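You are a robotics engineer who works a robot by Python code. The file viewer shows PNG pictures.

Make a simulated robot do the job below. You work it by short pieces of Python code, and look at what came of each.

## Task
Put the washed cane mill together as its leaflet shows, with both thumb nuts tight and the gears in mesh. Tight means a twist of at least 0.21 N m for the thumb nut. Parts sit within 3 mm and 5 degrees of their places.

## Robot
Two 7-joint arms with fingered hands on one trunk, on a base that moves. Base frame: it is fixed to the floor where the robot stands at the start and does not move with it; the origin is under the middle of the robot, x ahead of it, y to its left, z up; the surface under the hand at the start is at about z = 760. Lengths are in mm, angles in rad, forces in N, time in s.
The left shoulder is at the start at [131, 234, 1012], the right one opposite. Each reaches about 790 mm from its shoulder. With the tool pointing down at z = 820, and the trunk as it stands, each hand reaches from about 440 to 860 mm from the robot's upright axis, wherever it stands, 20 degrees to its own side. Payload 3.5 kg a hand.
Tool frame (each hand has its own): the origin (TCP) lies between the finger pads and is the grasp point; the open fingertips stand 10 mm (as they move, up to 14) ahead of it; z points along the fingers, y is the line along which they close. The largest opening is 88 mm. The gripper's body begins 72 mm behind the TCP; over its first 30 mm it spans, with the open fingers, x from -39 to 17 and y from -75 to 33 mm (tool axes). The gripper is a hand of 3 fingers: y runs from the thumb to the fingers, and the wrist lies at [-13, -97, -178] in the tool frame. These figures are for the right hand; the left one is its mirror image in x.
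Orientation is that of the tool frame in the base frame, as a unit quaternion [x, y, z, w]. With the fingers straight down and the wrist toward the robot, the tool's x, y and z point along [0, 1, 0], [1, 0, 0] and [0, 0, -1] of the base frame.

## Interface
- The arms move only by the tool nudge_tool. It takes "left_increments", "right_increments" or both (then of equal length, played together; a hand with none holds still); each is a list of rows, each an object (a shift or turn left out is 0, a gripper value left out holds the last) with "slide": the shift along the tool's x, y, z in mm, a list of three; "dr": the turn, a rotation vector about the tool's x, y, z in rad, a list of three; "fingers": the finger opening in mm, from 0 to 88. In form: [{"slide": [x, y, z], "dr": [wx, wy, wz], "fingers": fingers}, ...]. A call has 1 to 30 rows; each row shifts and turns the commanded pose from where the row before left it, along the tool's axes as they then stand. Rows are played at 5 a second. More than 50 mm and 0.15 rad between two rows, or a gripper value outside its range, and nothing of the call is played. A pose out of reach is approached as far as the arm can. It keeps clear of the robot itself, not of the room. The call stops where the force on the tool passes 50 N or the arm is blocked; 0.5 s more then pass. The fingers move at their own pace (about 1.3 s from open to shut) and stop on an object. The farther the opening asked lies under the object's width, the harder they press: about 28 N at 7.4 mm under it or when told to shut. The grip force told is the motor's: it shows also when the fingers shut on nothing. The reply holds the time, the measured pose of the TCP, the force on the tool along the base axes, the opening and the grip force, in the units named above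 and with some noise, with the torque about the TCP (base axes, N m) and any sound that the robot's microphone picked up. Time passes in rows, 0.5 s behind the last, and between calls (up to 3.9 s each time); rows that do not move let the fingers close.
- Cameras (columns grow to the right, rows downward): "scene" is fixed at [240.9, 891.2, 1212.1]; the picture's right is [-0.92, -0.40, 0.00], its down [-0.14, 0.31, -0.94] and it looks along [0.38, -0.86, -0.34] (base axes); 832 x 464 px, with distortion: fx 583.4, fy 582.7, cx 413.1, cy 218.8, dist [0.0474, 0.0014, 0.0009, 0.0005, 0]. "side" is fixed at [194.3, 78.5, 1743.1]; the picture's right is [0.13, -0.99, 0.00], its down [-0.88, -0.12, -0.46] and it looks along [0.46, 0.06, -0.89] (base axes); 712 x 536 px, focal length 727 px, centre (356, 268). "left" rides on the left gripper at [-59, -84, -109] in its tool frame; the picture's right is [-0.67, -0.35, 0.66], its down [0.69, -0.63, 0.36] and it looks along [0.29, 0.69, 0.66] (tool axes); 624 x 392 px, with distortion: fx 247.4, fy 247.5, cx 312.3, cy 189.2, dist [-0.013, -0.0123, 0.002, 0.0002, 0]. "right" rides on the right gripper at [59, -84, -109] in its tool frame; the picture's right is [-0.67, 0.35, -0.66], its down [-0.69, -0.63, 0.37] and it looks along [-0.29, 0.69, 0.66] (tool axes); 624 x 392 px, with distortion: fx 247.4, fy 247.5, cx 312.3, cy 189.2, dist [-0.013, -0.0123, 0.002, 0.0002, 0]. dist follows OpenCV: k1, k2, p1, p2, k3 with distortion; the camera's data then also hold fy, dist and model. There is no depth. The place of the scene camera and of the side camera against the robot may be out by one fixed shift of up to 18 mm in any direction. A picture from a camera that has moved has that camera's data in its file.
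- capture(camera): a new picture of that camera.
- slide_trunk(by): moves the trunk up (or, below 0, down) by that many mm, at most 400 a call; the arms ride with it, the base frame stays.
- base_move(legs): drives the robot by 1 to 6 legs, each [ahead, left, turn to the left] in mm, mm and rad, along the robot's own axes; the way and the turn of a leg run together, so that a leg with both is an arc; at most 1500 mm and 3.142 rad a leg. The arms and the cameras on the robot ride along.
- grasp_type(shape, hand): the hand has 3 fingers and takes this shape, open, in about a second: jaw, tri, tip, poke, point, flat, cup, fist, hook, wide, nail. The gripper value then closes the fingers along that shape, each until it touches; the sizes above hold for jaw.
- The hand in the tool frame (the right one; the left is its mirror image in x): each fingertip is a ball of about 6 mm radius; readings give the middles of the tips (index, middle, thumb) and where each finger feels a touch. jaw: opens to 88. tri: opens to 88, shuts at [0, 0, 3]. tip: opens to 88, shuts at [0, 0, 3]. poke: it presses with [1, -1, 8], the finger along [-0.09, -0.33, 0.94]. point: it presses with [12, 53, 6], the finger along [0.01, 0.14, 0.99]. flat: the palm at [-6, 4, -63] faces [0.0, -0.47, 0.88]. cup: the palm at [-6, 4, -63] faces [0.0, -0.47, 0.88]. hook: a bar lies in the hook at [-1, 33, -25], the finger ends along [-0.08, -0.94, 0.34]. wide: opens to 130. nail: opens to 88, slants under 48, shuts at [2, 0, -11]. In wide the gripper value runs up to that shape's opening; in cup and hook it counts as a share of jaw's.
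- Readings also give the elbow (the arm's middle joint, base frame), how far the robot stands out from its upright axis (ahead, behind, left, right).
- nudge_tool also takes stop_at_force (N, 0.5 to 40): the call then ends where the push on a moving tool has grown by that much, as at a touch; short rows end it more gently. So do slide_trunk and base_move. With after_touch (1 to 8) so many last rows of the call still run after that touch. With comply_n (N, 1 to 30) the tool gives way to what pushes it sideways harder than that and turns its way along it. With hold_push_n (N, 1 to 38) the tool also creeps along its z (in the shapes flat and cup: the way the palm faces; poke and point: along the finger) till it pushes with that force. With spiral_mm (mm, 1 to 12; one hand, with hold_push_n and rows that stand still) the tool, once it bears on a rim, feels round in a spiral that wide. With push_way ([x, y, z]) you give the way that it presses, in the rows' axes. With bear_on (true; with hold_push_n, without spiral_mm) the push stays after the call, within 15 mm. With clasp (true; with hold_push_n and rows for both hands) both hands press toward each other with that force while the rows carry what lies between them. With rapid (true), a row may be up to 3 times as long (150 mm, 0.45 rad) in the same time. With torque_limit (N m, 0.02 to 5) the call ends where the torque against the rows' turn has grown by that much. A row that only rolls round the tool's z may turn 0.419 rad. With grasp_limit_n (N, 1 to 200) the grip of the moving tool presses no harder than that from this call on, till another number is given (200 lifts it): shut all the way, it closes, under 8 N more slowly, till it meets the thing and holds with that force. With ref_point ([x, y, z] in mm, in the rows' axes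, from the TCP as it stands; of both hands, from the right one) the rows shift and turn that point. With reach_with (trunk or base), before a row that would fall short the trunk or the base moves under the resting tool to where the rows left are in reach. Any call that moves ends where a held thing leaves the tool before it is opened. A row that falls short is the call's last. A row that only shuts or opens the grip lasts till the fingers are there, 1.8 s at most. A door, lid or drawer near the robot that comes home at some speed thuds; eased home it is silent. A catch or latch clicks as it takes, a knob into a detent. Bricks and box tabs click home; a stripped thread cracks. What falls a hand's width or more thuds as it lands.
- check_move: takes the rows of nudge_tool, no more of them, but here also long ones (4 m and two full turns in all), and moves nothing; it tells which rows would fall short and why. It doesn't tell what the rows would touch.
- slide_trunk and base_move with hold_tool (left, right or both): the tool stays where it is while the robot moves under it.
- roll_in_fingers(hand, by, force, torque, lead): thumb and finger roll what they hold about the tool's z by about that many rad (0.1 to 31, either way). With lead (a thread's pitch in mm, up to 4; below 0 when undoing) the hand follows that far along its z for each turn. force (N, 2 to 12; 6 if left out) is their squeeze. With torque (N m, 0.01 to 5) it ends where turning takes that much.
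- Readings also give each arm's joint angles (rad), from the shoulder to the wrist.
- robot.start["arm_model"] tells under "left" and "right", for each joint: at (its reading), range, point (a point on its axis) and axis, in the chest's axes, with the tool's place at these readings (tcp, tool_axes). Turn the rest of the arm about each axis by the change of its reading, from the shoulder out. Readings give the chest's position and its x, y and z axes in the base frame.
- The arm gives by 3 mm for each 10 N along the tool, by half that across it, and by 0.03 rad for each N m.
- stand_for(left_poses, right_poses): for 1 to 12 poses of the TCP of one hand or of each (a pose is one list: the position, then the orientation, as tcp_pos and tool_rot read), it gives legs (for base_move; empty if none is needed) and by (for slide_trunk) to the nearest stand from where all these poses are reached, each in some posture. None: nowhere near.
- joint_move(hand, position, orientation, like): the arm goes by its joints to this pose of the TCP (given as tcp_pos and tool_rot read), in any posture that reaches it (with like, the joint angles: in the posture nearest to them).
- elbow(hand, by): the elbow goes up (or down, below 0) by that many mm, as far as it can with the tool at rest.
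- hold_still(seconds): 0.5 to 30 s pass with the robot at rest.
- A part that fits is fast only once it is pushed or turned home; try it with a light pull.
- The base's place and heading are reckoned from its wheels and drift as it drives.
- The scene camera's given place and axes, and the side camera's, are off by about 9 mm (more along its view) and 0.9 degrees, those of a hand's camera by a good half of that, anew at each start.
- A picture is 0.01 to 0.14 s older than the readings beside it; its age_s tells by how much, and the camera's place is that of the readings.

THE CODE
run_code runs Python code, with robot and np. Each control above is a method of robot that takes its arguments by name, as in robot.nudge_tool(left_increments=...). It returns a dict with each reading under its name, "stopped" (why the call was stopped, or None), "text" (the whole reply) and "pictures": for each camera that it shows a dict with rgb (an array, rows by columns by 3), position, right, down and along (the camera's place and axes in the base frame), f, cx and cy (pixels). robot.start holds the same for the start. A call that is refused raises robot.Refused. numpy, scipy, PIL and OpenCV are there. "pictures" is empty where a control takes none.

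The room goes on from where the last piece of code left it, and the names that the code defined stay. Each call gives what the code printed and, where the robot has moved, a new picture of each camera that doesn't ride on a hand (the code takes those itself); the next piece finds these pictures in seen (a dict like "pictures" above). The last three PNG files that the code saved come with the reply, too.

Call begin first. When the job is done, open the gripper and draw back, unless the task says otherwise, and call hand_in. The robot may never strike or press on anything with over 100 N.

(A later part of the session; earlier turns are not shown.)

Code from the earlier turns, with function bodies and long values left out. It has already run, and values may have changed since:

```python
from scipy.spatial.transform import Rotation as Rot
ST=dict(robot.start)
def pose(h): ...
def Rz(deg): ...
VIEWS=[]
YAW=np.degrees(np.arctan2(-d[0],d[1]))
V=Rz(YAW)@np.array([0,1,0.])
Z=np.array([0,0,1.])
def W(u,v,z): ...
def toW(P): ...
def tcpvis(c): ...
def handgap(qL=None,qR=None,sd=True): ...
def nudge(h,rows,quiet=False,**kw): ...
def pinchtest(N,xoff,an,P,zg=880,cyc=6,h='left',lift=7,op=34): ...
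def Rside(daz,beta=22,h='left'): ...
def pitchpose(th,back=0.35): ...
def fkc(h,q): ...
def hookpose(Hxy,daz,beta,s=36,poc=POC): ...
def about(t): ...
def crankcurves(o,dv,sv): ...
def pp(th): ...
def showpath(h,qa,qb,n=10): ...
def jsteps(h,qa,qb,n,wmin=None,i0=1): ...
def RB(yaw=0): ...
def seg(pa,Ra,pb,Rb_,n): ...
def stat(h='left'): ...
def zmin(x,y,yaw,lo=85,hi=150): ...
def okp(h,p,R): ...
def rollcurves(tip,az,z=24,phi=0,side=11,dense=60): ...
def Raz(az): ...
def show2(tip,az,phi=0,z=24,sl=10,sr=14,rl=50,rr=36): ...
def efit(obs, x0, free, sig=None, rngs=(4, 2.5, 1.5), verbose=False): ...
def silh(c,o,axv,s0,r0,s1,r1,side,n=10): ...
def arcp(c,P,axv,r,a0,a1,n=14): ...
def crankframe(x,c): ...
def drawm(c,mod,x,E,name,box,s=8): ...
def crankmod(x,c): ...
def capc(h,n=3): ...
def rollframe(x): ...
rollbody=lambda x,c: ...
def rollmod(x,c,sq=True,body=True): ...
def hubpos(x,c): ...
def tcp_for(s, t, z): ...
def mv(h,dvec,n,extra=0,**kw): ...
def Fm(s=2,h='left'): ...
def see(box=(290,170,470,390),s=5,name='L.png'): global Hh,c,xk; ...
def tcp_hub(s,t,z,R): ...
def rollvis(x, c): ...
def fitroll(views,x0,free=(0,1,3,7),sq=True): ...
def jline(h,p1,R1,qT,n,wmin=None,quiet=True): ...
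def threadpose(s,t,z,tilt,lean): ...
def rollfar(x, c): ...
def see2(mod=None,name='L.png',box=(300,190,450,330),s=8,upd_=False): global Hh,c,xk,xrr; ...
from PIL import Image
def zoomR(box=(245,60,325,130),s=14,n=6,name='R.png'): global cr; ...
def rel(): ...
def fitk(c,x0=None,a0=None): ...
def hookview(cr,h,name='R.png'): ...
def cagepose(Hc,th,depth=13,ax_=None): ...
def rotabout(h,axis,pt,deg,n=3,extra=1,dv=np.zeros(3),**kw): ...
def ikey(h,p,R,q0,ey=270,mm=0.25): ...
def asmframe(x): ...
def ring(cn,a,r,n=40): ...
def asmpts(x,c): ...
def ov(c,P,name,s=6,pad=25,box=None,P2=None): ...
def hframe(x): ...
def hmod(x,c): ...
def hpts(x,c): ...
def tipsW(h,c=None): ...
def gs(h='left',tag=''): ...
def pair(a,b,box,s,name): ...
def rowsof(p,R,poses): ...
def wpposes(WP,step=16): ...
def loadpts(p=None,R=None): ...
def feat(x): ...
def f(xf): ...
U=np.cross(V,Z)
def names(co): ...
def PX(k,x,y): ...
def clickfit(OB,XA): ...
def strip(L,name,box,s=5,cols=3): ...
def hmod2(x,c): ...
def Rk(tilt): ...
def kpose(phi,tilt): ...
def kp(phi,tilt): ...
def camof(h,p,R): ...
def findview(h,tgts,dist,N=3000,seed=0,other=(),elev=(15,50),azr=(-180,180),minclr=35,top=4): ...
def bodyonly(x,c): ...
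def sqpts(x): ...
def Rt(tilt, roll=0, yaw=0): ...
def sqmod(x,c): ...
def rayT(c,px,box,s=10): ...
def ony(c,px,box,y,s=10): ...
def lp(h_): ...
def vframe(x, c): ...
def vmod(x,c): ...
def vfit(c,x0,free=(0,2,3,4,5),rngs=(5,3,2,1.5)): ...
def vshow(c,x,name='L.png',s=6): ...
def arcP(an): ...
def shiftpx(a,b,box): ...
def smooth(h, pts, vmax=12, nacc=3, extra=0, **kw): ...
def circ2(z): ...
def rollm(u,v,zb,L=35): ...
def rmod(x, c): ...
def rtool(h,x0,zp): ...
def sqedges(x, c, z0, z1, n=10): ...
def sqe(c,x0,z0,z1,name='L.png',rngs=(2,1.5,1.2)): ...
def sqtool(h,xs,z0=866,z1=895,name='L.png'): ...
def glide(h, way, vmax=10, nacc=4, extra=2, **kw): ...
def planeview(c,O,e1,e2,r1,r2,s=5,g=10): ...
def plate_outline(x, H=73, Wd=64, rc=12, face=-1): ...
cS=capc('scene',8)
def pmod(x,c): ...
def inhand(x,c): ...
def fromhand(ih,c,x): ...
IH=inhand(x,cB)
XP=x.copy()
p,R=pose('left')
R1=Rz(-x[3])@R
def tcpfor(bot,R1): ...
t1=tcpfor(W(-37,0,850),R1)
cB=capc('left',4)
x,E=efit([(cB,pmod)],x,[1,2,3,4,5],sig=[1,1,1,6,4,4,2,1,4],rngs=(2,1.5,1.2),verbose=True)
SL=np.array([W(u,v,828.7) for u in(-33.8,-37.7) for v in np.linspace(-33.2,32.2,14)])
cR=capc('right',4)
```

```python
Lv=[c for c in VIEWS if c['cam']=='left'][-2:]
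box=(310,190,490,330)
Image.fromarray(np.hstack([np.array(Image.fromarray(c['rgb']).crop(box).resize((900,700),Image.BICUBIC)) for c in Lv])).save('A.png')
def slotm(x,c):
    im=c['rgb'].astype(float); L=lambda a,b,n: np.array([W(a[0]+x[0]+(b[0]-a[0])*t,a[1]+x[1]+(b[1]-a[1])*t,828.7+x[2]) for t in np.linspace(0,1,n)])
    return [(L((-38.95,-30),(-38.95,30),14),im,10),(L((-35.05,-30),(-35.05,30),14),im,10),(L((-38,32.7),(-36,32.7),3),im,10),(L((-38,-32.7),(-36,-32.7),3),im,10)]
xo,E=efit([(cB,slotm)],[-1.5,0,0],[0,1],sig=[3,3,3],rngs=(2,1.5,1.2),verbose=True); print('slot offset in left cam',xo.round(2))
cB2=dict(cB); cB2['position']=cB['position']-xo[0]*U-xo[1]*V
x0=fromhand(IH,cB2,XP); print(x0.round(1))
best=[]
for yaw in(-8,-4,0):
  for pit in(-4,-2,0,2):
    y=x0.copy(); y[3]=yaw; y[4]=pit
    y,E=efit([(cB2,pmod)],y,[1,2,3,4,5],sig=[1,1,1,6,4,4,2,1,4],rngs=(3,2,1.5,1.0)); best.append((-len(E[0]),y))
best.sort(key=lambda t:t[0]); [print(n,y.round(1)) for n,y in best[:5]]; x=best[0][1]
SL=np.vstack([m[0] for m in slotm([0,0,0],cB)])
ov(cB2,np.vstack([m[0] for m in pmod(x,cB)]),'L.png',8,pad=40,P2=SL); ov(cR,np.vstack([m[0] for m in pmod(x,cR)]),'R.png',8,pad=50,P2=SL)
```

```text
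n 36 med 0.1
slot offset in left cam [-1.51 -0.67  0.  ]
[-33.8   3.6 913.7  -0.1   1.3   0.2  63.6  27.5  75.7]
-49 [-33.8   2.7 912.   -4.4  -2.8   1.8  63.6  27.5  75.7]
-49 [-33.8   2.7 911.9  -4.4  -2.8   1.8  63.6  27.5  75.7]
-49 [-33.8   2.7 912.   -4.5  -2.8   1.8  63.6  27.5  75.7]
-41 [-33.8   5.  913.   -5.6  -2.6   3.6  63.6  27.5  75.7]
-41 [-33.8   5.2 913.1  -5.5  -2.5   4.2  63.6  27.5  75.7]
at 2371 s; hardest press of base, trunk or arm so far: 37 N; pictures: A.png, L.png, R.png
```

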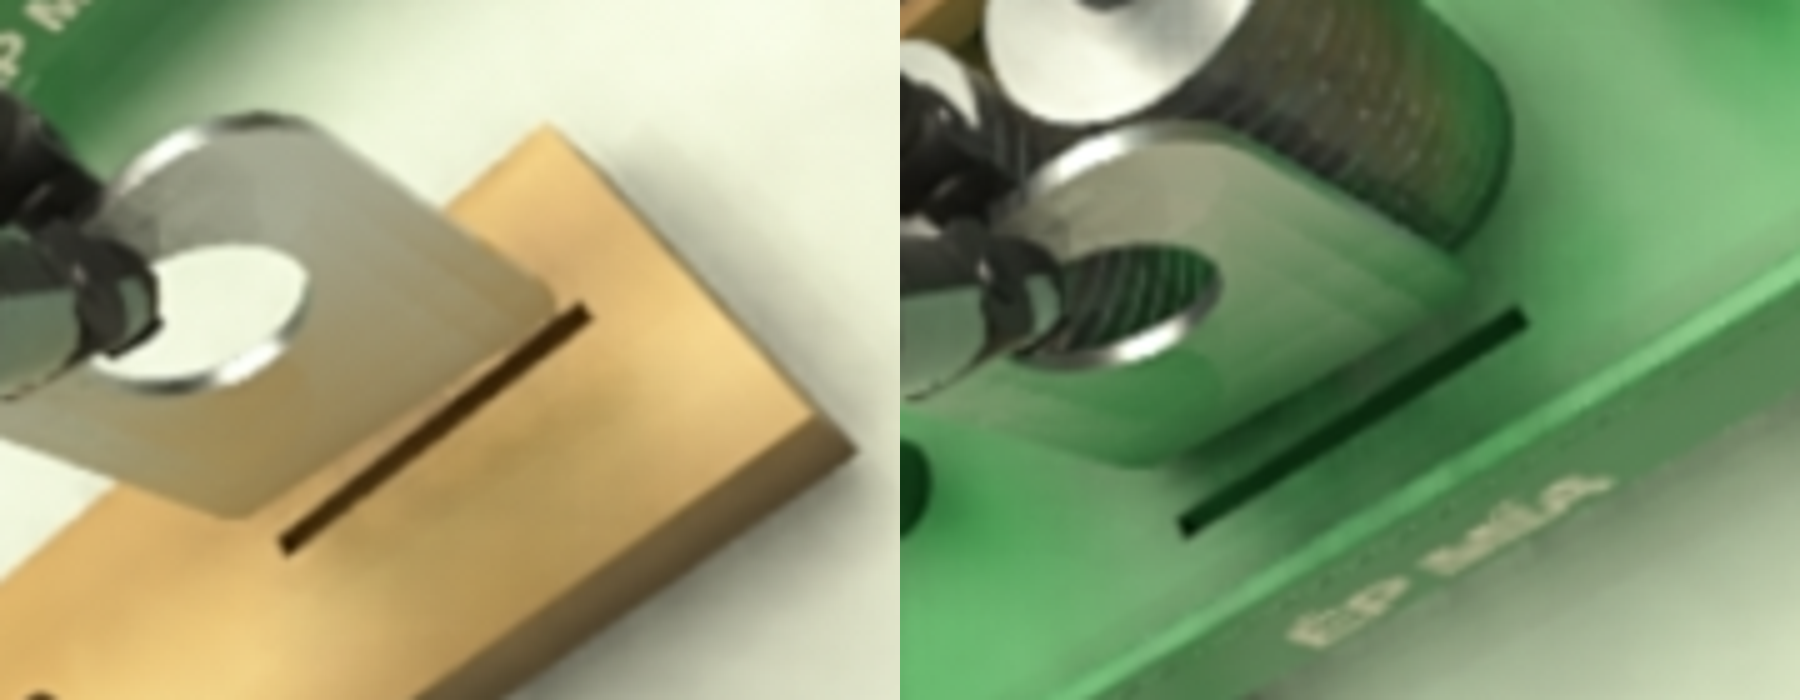

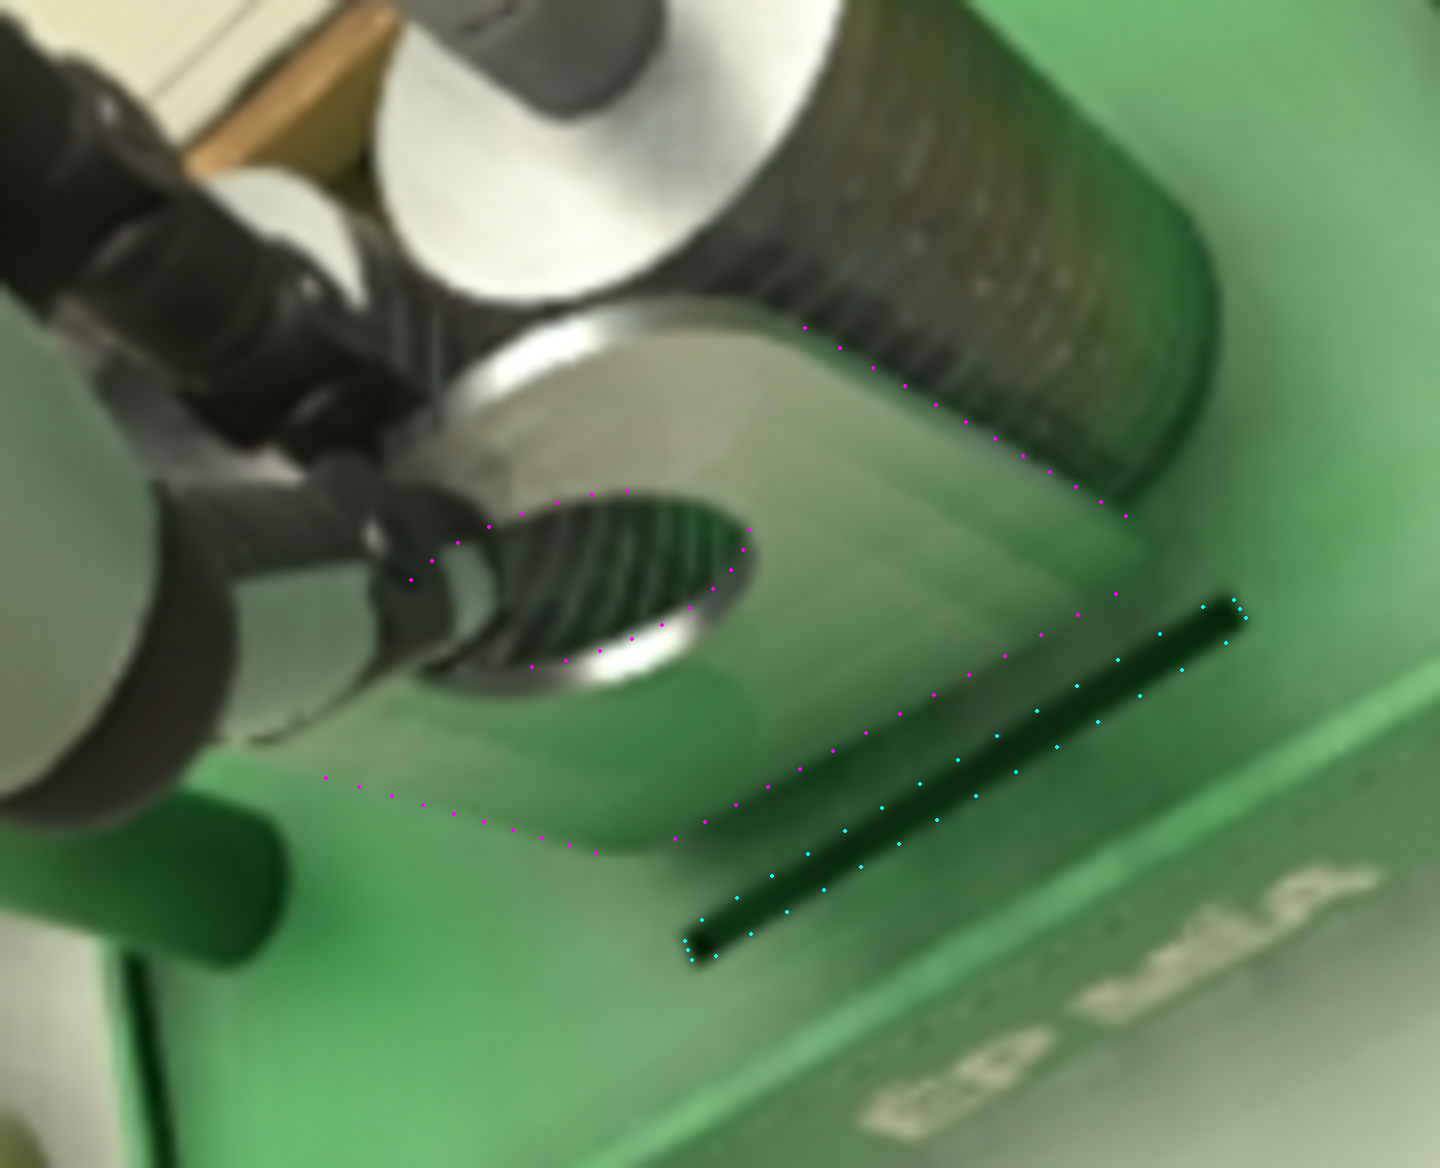

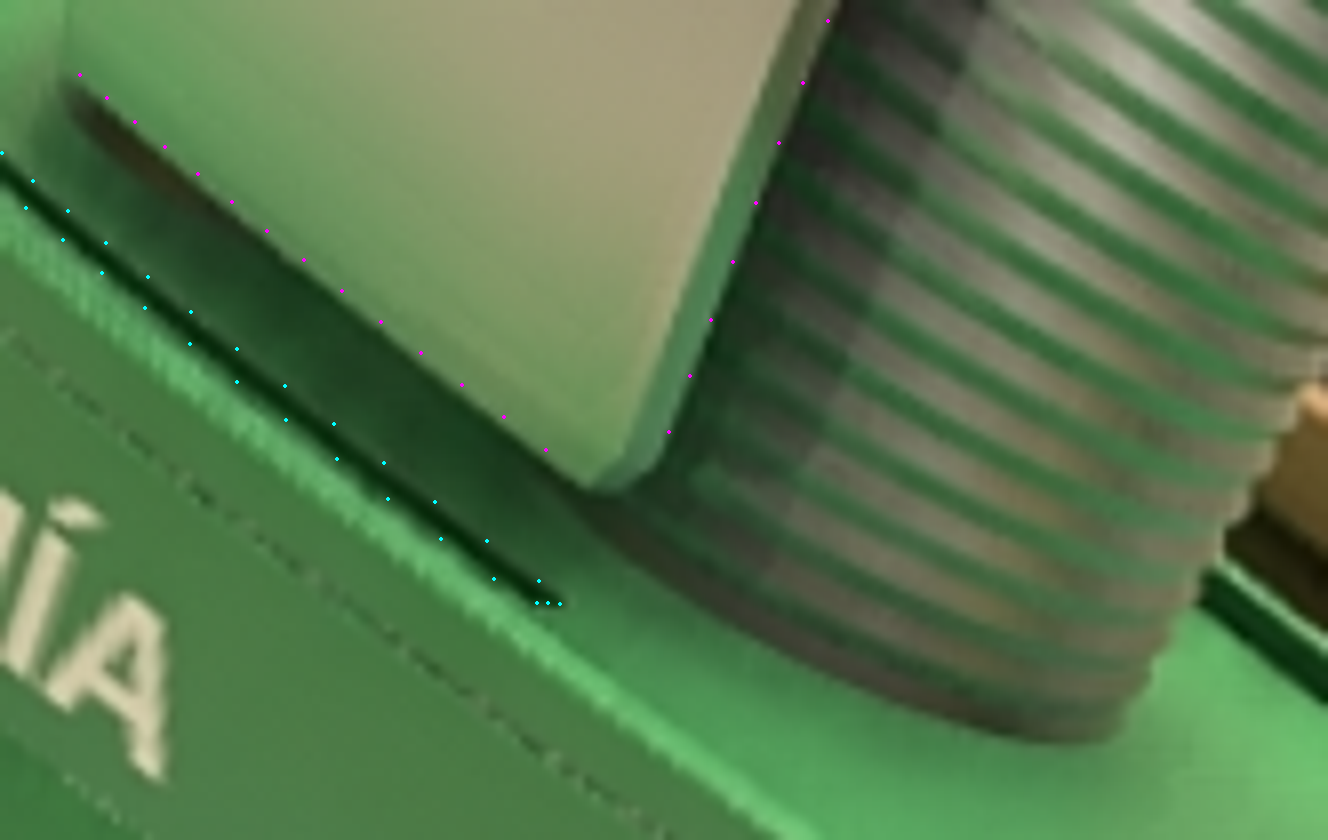

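```python
def pfit(show=True,wide=False):
    global IH,XP,xo,cB,cR
    cB=capc('left',3); cR=capc('right',3)
    xo,E=efit([(cB,lambda x,c:[slotm(x,c)[k] for k in SLK])],xo,[0,1],sig=[3,3,3],rngs=(2,1.5,1.2))
    c2=dict(cB); c2['position']=cB['position']-xo[0]*U-xo[1]*V; x0=fromhand(IH,c2,XP); best=[]
    for dy in(0,-3,3):
        for dp in(0,-2,2):
            y=x0.copy(); y[3]+=dy; y[4]+=dp
            y,E=efit([(c2,pmod)],y,[1,2,3,4,5],sig=[1,1,1,6,4,4,2,1,4],rngs=(2.5,1.5,1.0)); best.append((-len(E[0])+0.3*(abs(dy)+abs(dp)),y))
    best.sort(key=lambda t:t[0]); x=best[0][1]; IH=inhand(x,c2); f,Rm=plate_outline(x,face=0)
    Bc=np.array([toW(P) for P in f(np.array([31.8,0,-31.8]),x[8]*np.ones(3))])-[-37,0,828.7]
    print('off',xo[:2].round(1),'n',round(-best[0][0]),'plate',x[:6].round(1),'bottom L/mid/R',Bc.round(1).tolist())
    if show: ov(c2,np.vstack([m[0] for m in pmod(x,cB)]),'L.png',8,pad=30,P2=SL); ov(cR,np.vstack([m[0] for m in pmod(x,cR)[2:]]),'R.png',8,pad=35,P2=SL)
    return x,Bc
SLK=(0,1,2,3); IH=inhand(x,cB2)
p,R=pose('left'); rotabout('left',Z,p,3.5,n=3,extra=3,dv=-6.5*U-0.3*V-3.5*Z); gs('left')
x,Bc=pfit()
```

```text
z 907.0 w 0.0 gf 8.3 [[-2.1, 4.5, 2.5], [7.8, -1.6, -48.5], [-0.4, -5.5, 3.1]] [[-1.8, 0.6, 3.7], None, [-1.8, -1.4, 2.9]] [-0.1  0.1 -1. ] 
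off [-0.9 -1. ] n 46 plate [-40.    2.3 907.4   4.5  -1.9   1. ] bottom L/mid/R [[-2.9, 32.9, 2.5], [-0.4, 1.3, 3.1], [2.1, -30.4, 3.6]]
at 2372 s; hardest press of base, trunk or arm so far: 37 N; pictures: scene, side, L.png, R.png
```

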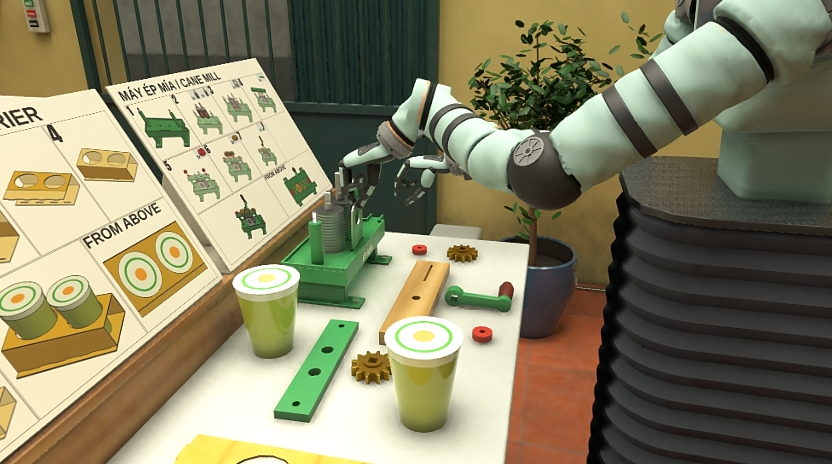

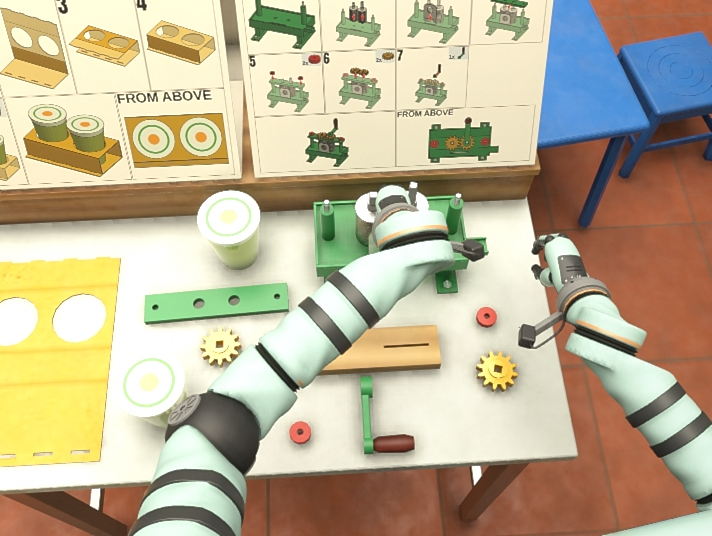

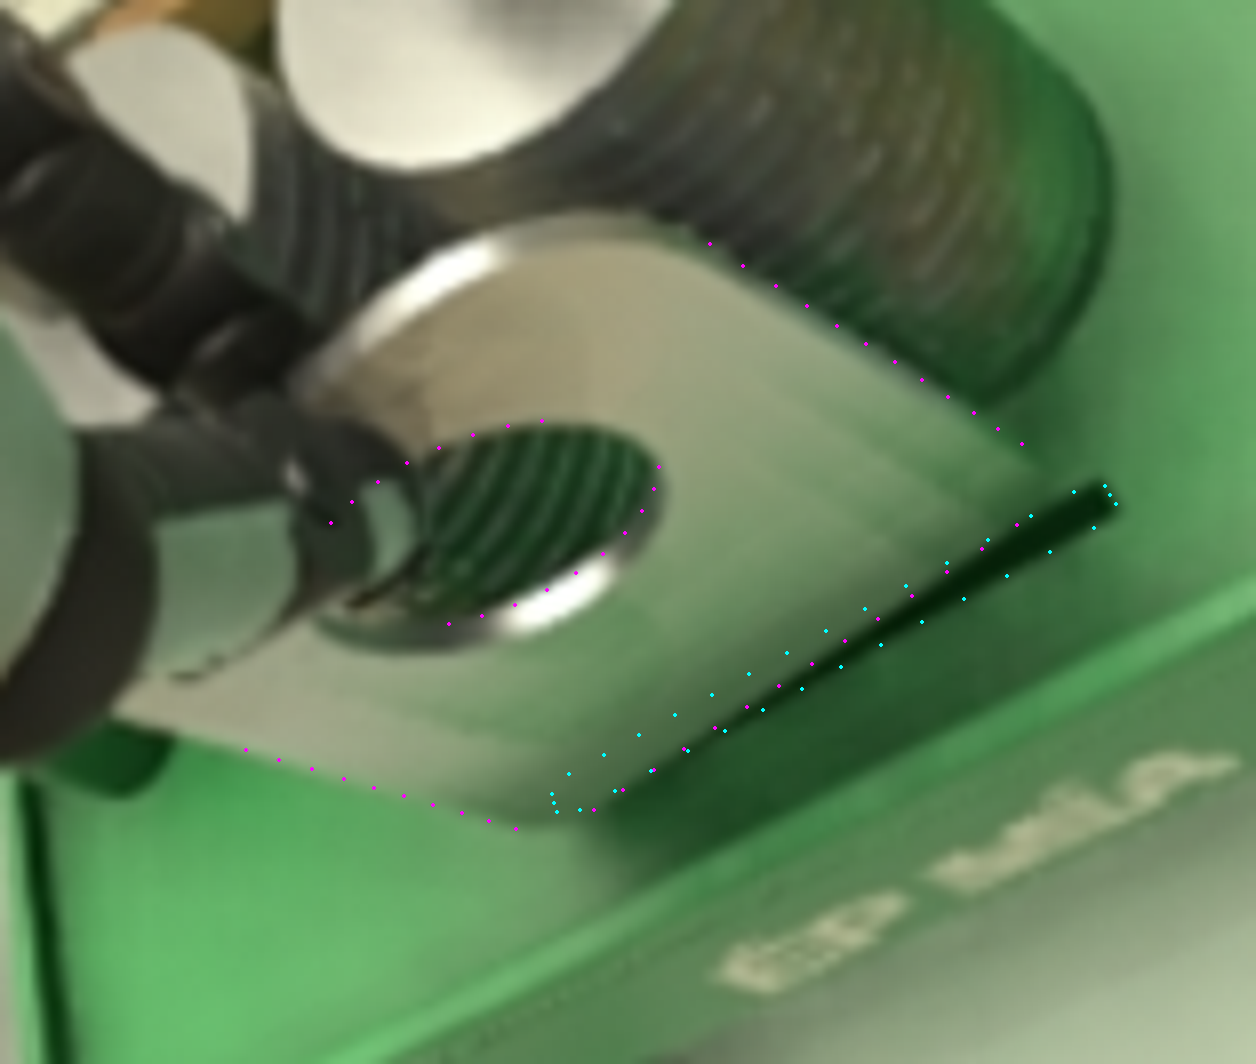

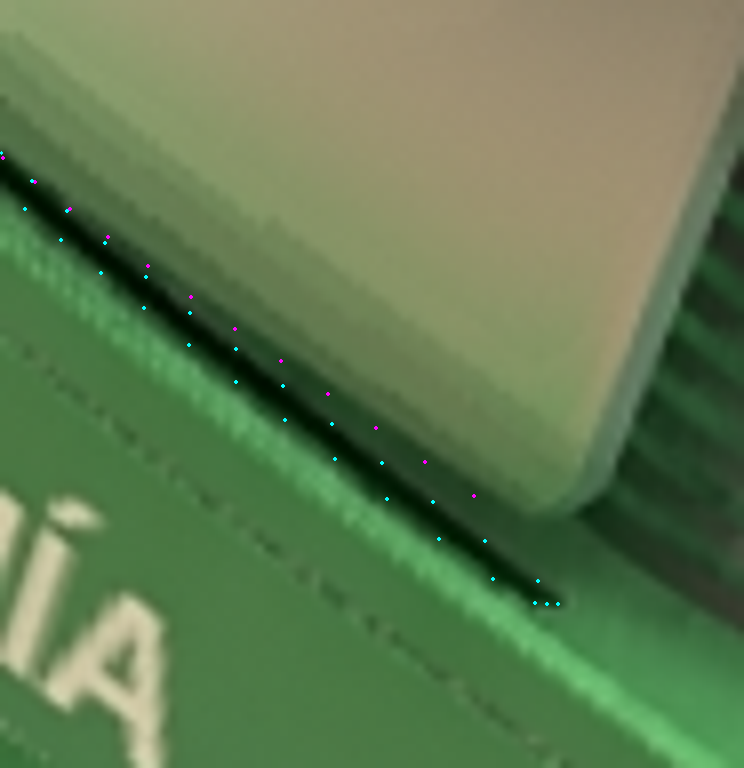

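```python
p,R=pose('left'); rotabout('left',Z,p,-4,n=3,extra=3,dv=-1.0*V-1*Z); gs('left')
x,Bc=pfit(False)
for k in range(5):
    mv('left',-1.5*Z,2,extra=2); gs('left',str(k))
    if ST['stopped'] or ST['left_mean force'][2]>0.2: break
x,Bc=pfit()
```

```text
z 906.5 w 0.0 gf 8.2 [[-2.1, 4.5, 2.5], [7.8, -1.6, -48.5], [-0.4, -5.5, 3.1]] [[-2.9, 1.6, 3.5], None, [-2.2, -2.0, 3.2]] [ 0.2 -0.2 -0.6] 
off [ 0.6 -0.7] n 46 plate [-41.6   1.6 907.9   0.3  -1.8   1.2] bottom L/mid/R [[-2.3, 31.8, 2.9], [-2.2, -0.0, 3.5], [-2.0, -31.8, 4.2]]
0 z 905.1 w 0.0 gf 7.9 [[-2.1, 4.5, 2.5], [7.8, -1.6, -48.5], [-0.4, -5.5, 3.1]] [[-2.0, 0.9, 3.2], None, [-0.8, -2.2, 3.0]] [ 0.1  0.  -0.9] 
1 z 902.5 w 0.0 gf 8.3 [[-2.1, 4.5, 2.5], [7.8, -1.6, -48.5], [-0.4, -5.5, 3.1]] [[-2.9, 1.5, 3.0], None, [-2.2, -2.6, 2.3]] [ 0.   0.1 -1.3] 
2 z 902.2 w 0.0 gf 8.1 [[-2.1, 4.5, 2.5], [7.8, -1.6, -48.5], [-0.9, -6.1, 2.3]] [[-1.2, 1.4, 2.4], None, [-2.1, -1.6, 2.7]] [-0.1  0.1  1.8] 
off [ 2.1 -2.2] n 46 plate [-44.2   2.4 903.9  -0.3  -2.   -0.6] bottom L/mid/R [[-4.5, 35.0, -0.2], [-4.6, 3.2, -0.5], [-4.7, -28.6, -0.8]]
at 2376 s; hardest press of base, trunk or arm so far: 37 N; pictures: scene, side, L.png, R.png
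```

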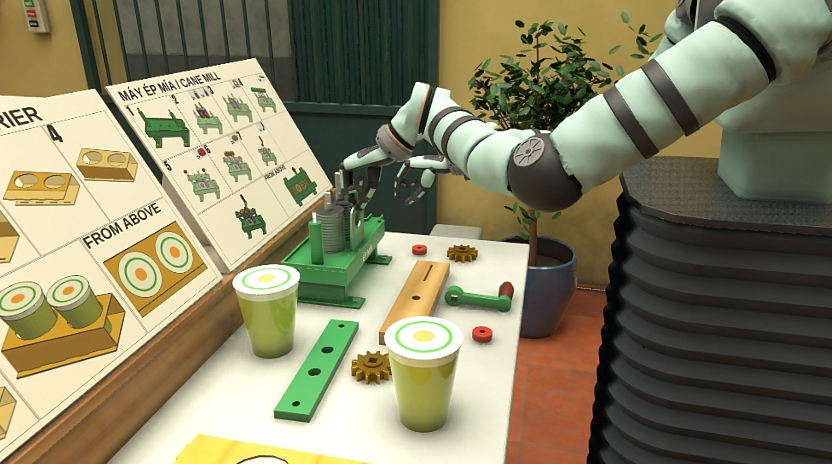

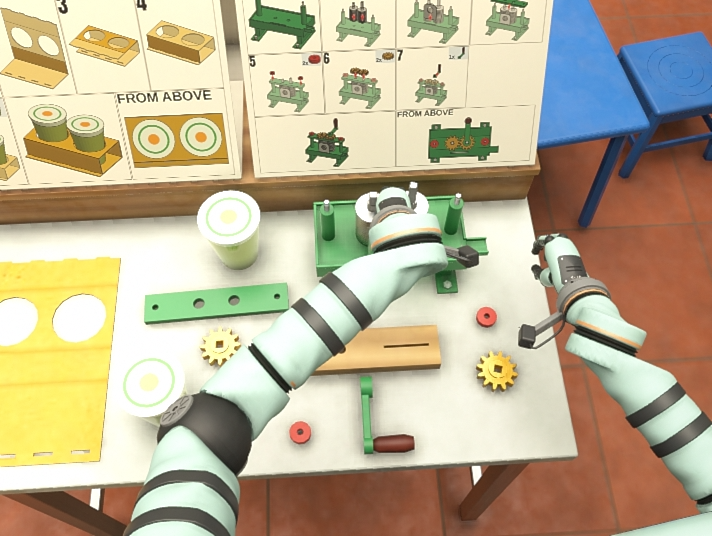

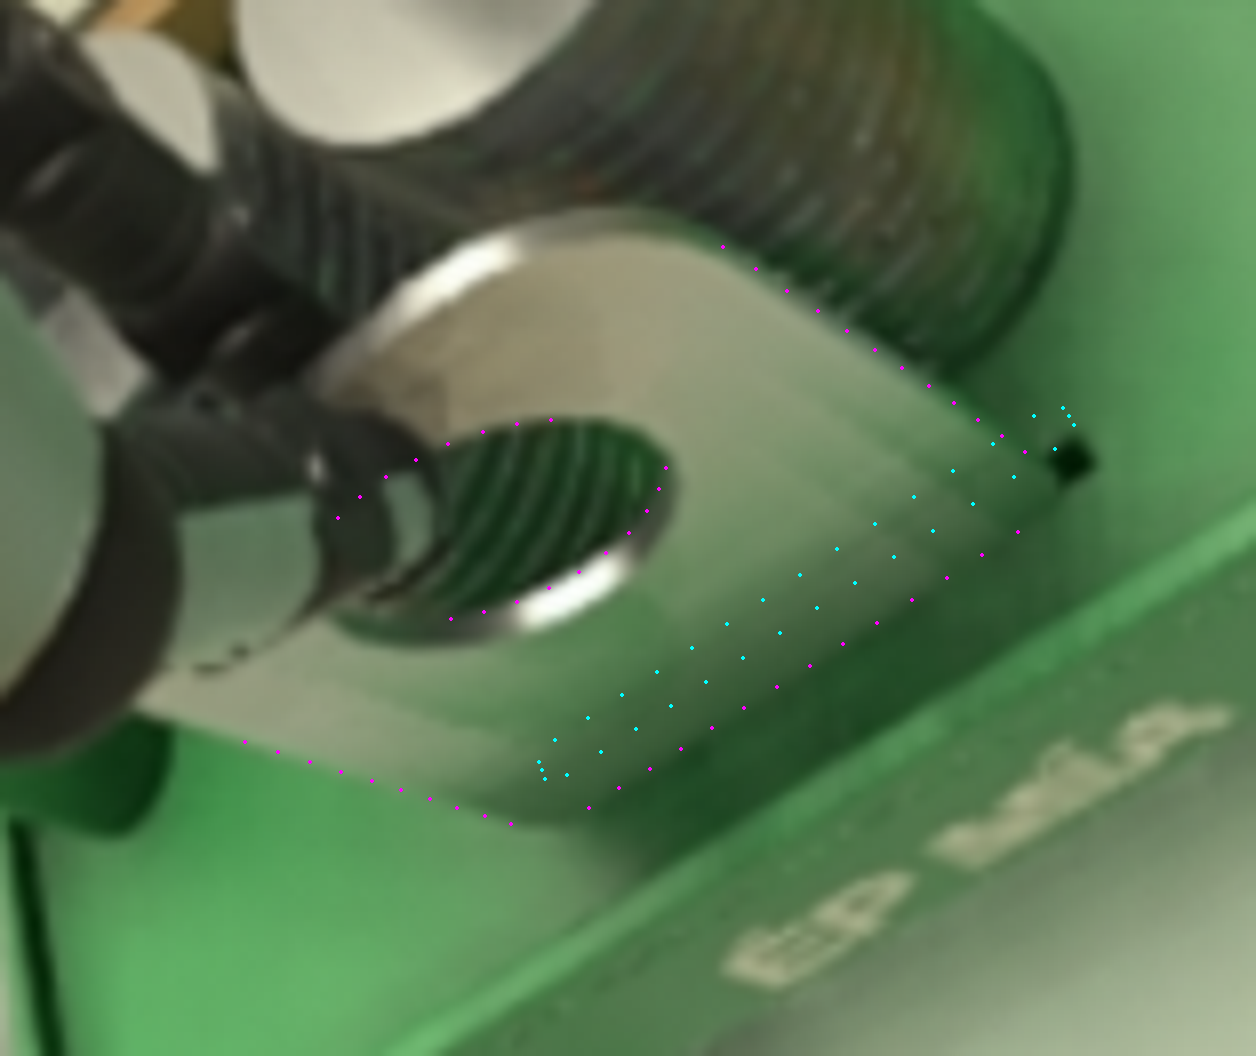

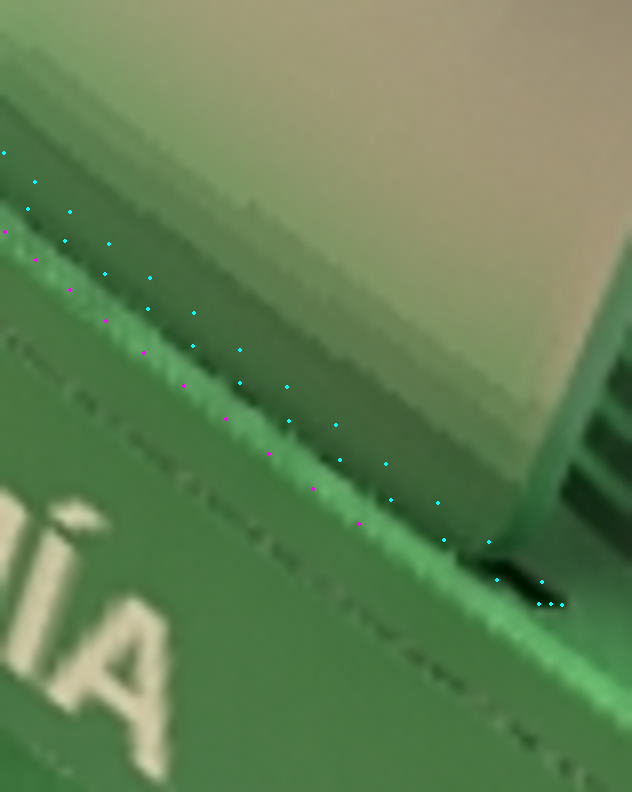

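```python
def pfit(show=True):
    global IH,XP,xo,cB,cR
    cB=capc('left',3); cR=capc('right',3)
    # reference: the visible right end of the slot (dark blob centroid)
    c2=dict(cB); c2['position']=cB['position']-xo[0]*U-xo[1]*V; x0=fromhand(IH,c2,XP); best=[]
    for dy in(0,-3,3):
        for dp in(0,-2,2):
            y=x0.copy(); y[3]+=dy; y[4]+=dp
            y,E=efit([(c2,pmod)],y,[1,2,3,4,5],sig=[1,1,1,6,4,4,2,1,4],rngs=(2.5,1.5,1.0)); best.append((-len(E[0])+0.3*(abs(dy)+abs(dp)),y))
    best.sort(key=lambda t:t[0]); x=best[0][1]; IH=inhand(x,c2); f,Rm=plate_outline(x,face=0)
    Bc=np.array([toW(P) for P in f(np.array([31.8,0,-31.8]),x[8]*np.ones(3))])-[-37,0,828.7]
    print('off',xo[:2].round(1),'n',round(-best[0][0]),'plate',x[:6].round(1),'bottom L/mid/R',Bc.round(1).tolist())
    if show: ov(c2,np.vstack([m[0] for m in pmod(x,cB)]),'L.png',8,pad=30,P2=SL); ov(cR,np.vstack([m[0] for m in pmod(x,cR)[2:]]),'R.png',8,pad=35,P2=SL)
    return x,Bc
xo=np.array([-1.2,-0.9,0])
mv('left',2.5*Z,2,extra=1); mv('left',1.5*U-2.0*V,2,extra=2); gs('left'); x,Bc=pfit(False)
for k in range(6):
    mv('left',-1.5*Z,2,extra=2); gs('left',str(k))
    if ST['stopped'] or ST['left_mean force'][2]>0.3: break
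x,Bc=pfit()
```

```text
z 903.2 w 0.0 gf 8.0 [[-2.1, 4.5, 2.5], [7.8, -1.6, -48.5], [-0.9, -6.1, 2.3]] [[-2.0, 1.6, 3.1], None, [-2.0, -2.2, 2.4]] [ 0.2 -0.3 -1. ] 
off [-1.2 -0.9] n 50 plate [-38.5  -1.1 906.3  -0.   -1.7   1. ] bottom L/mid/R [[0.8, 29.4, 1.3], [0.7, -2.4, 1.9], [0.7, -34.2, 2.5]]
0 z 902.9 w 0.0 gf 8.3 [[-1.8, 4.9, 3.7], [7.8, -1.6, -48.5], [-1.6, -6.2, 2.8]] [[-1.6, 0.4, 2.8], None, [-2.5, -2.4, 2.4]] [0.  0.1 0.5] 
off [-1.2 -0.9] n 38 plate [-38.6  -1.1 904.5   3.1  -3.2   1.4] bottom L/mid/R [[1.0, 29.1, -0.6], [2.7, -2.7, 0.2], [4.4, -34.4, 1.0]]
at 2378 s; hardest press of base, trunk or arm so far: 37 N; pictures: scene, side, L.png, R.png
```

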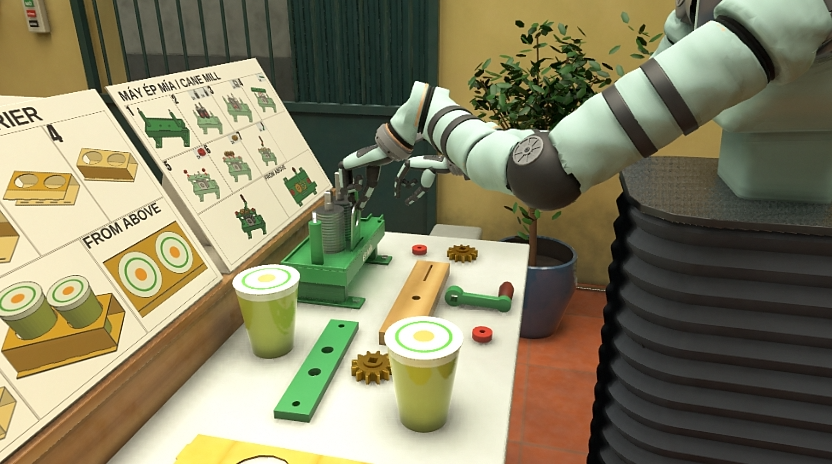

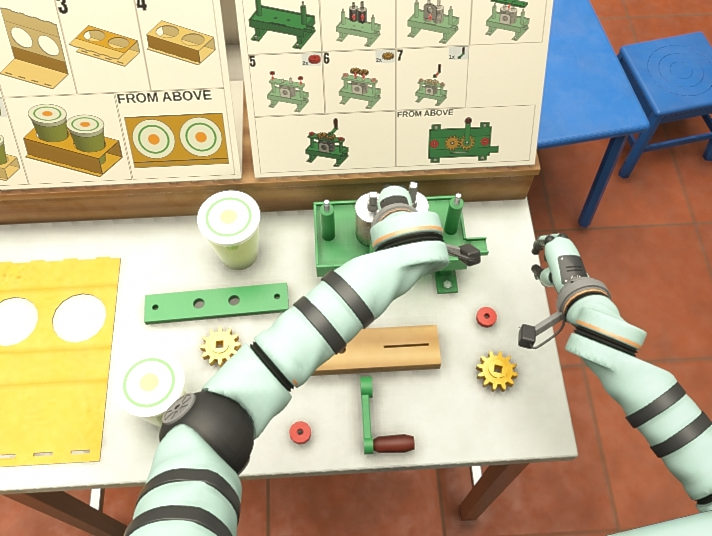

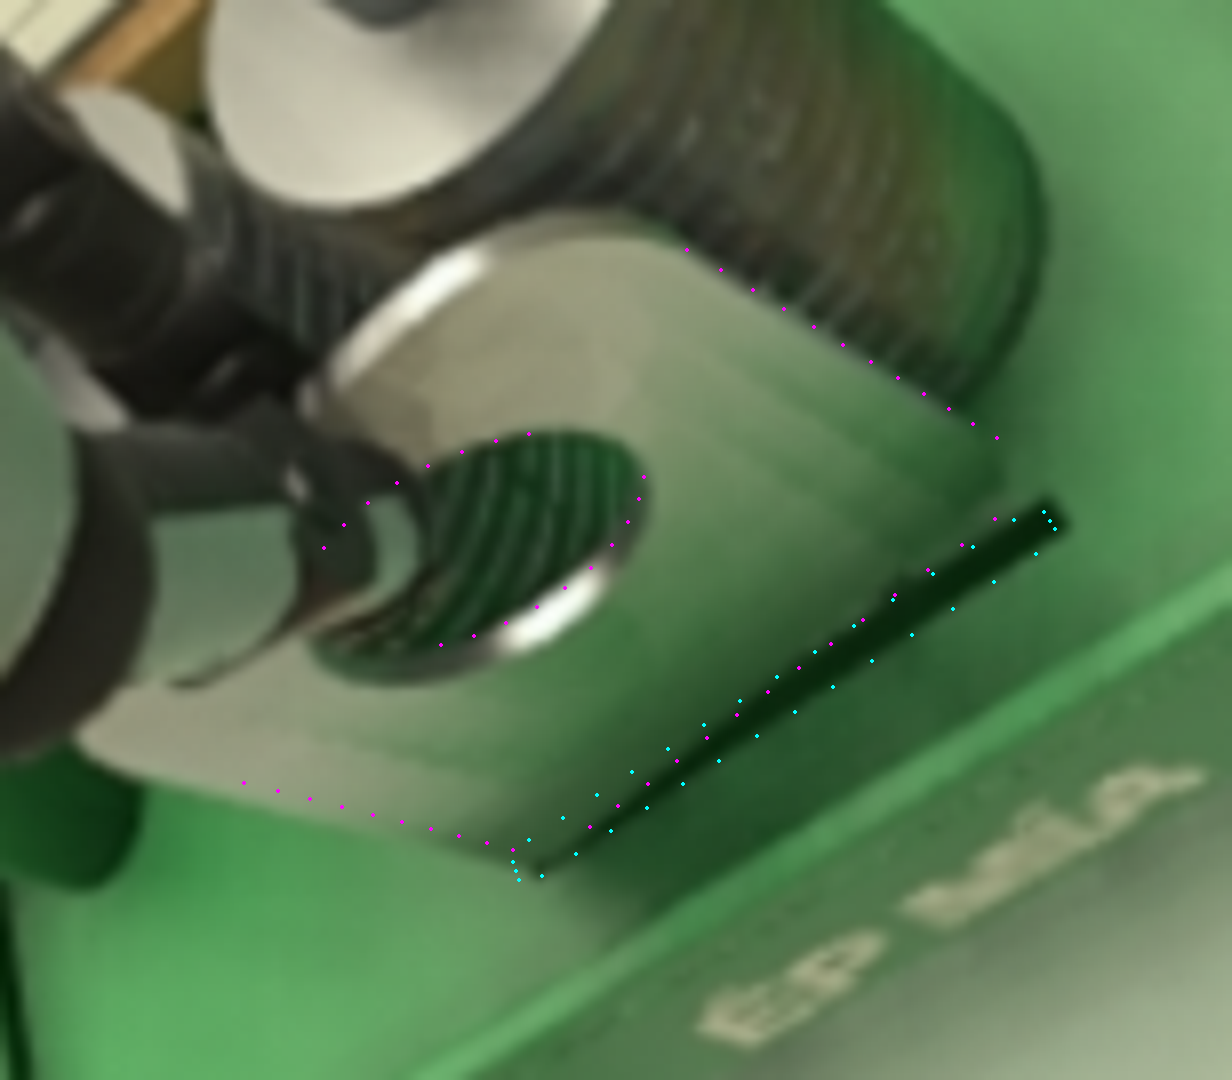

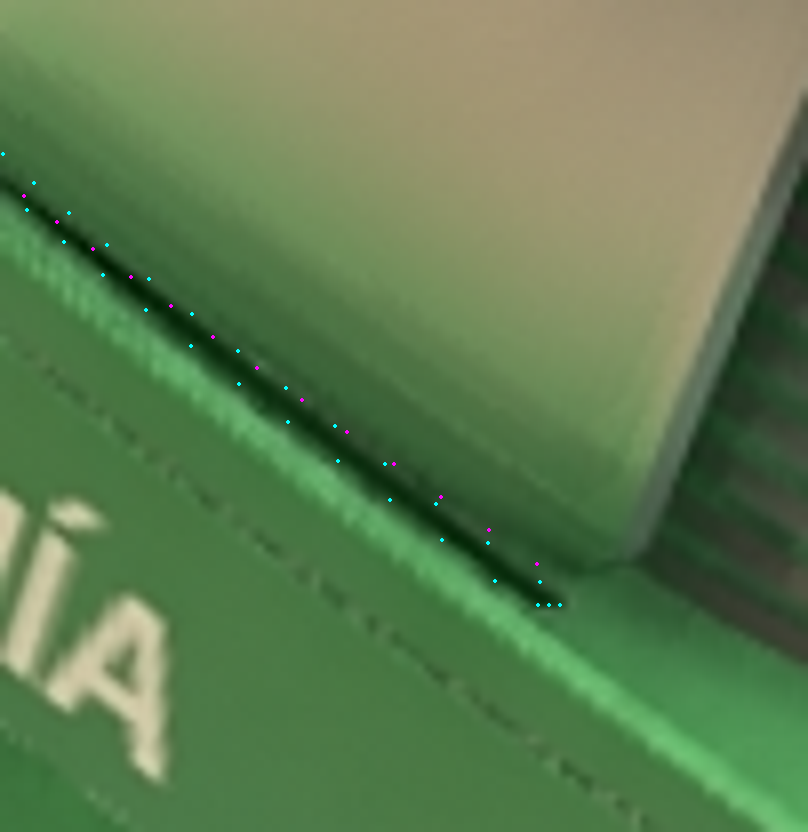

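```python
def pushdown(h): return [float(t) for t in pose(h)[1].T@(-Z)]
rotabout('left',Z,W(-37,29,830),-5,n=8,extra=2,dv=-0.7*U+0.5*V,hold_push_n=1,push_way=pushdown('left')); gs('left'); print(toW(pose('left')[0]))
x,Bc=pfit()
```

```text
z 902.7 w 0.0 gf 7.9 [[-1.2, 3.9, 4.4], [7.8, -1.6, -48.5], [-2.0, -5.9, 2.0]] [[-2.1, 0.4, 3.5], None, [-1.0, -2.3, 2.8]] [0.4 0.2 0.3] 
[-42.09  -1.46 902.7 ]
off [-1.2 -0.9] n 48 plate [-41.4  -0.2 904.4   2.4  -5.2   0.7] bottom L/mid/R [[1.2, 31.0, -0.0], [2.5, -0.8, 0.3], [3.8, -32.6, 0.7]]
at 2381 s; hardest press of base, trunk or arm so far: 37 N; pictures: scene, side, L.png, R.png
```

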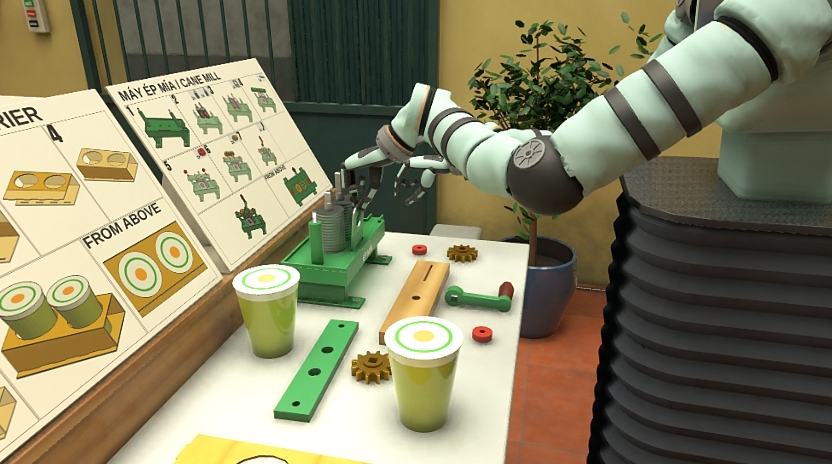

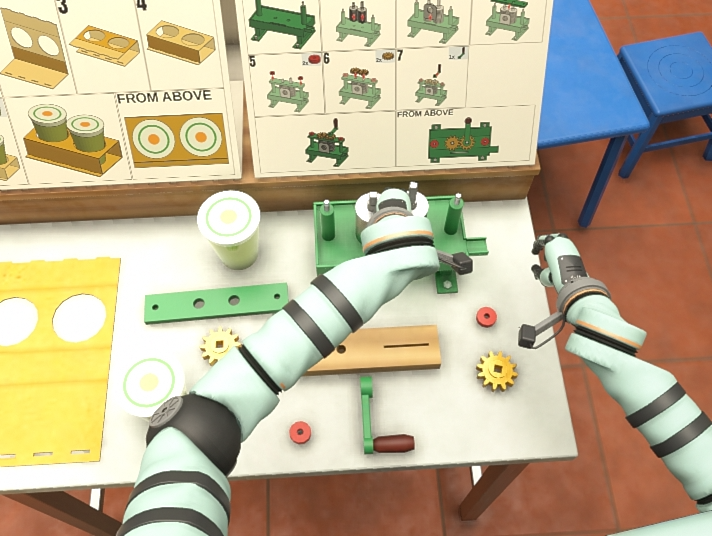

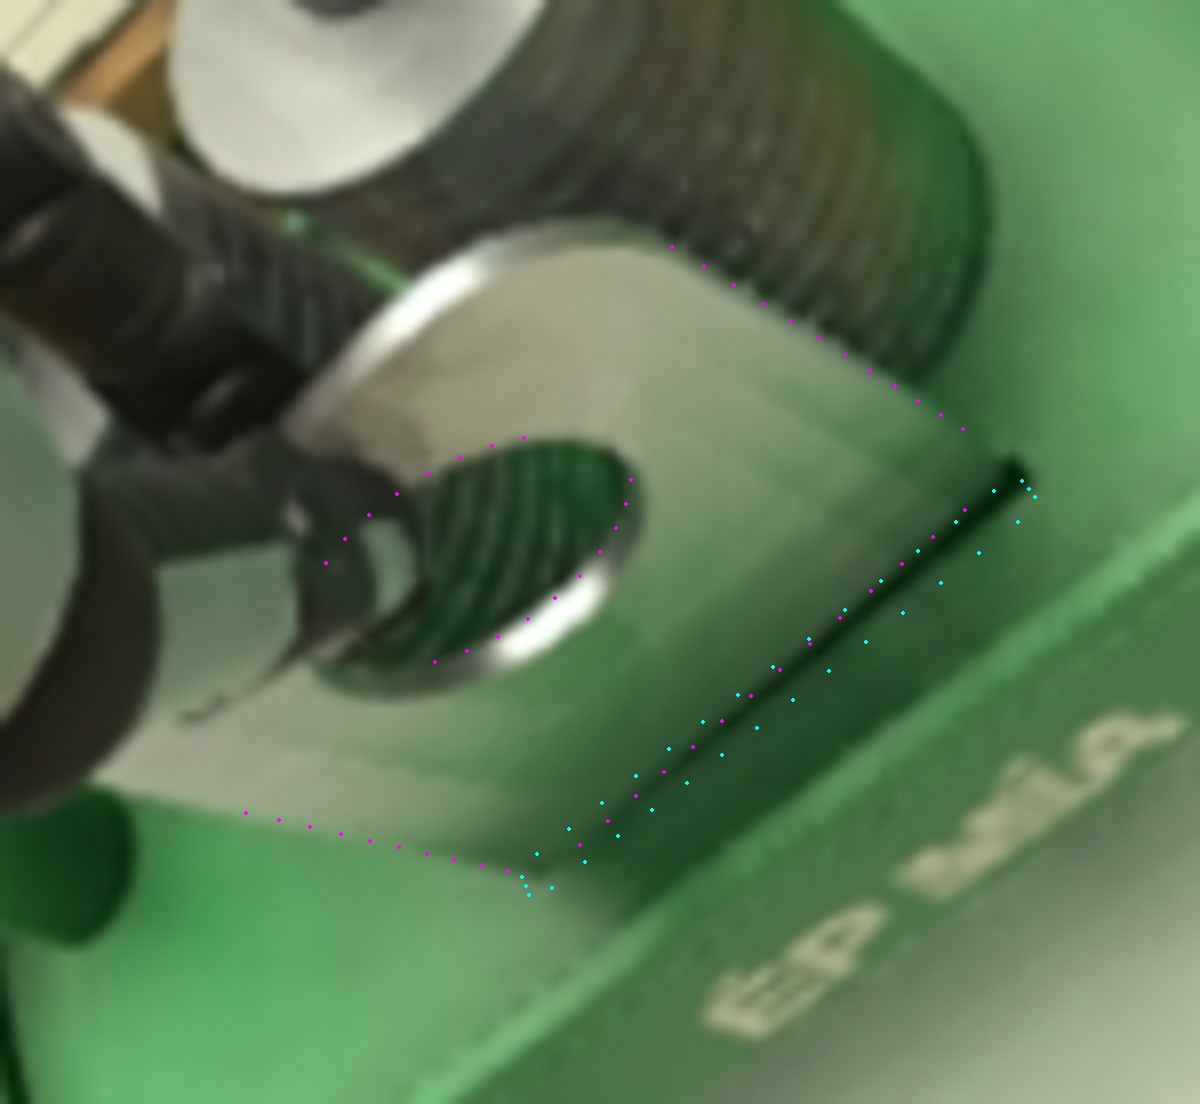

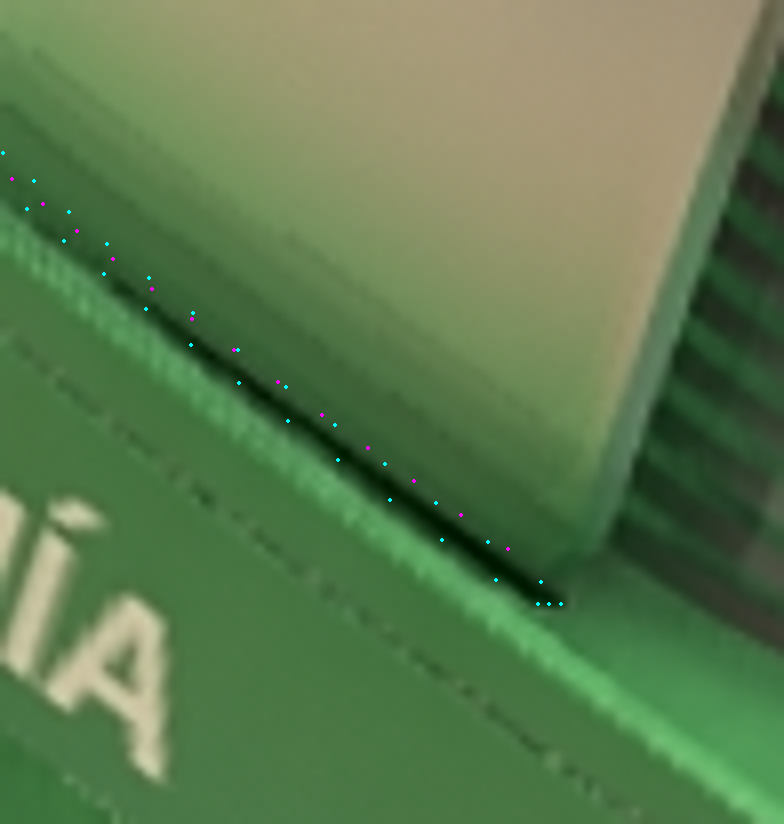

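```python
def rub(h,d,n,**kw):
    v=pose(h)[1].T@np.array(d,float); s=lambda k:{'slide':[float(t*k) for t in v]}
    return nudge(h,[s(1)]+[s(-1),s(-1),s(1),s(1)]*n+[s(-1),{},{}],quiet=True,**kw)
rub('left',2*V,2,hold_push_n=1,push_way=pushdown('left')); gs('left'); print(toW(pose('left')[0]))
x,Bc=pfit()
```

```text
z 897.6 w 0.0 gf 8.4 [[-3.3, 4.2, 2.7], [7.8, -1.6, -48.5], [-0.8, -5.7, 3.0]] [[-3.1, 1.2, 2.6], None, [-1.0, -2.1, 3.0]] [-0.2  0.4 -0.9] 
[-41.51  -1.18 897.6 ]
off [-1.2 -0.9] n 47 plate [-41.5   0.4 898.5   2.2  -6.4  -0.1] bottom L/mid/R [[2.7, 32.6, -5.4], [3.9, 0.8, -5.5], [5.2, -30.9, -5.5]]
at 2383 s; hardest press of base, trunk or arm so far: 37 N; pictures: scene, side, L.png, R.png
```

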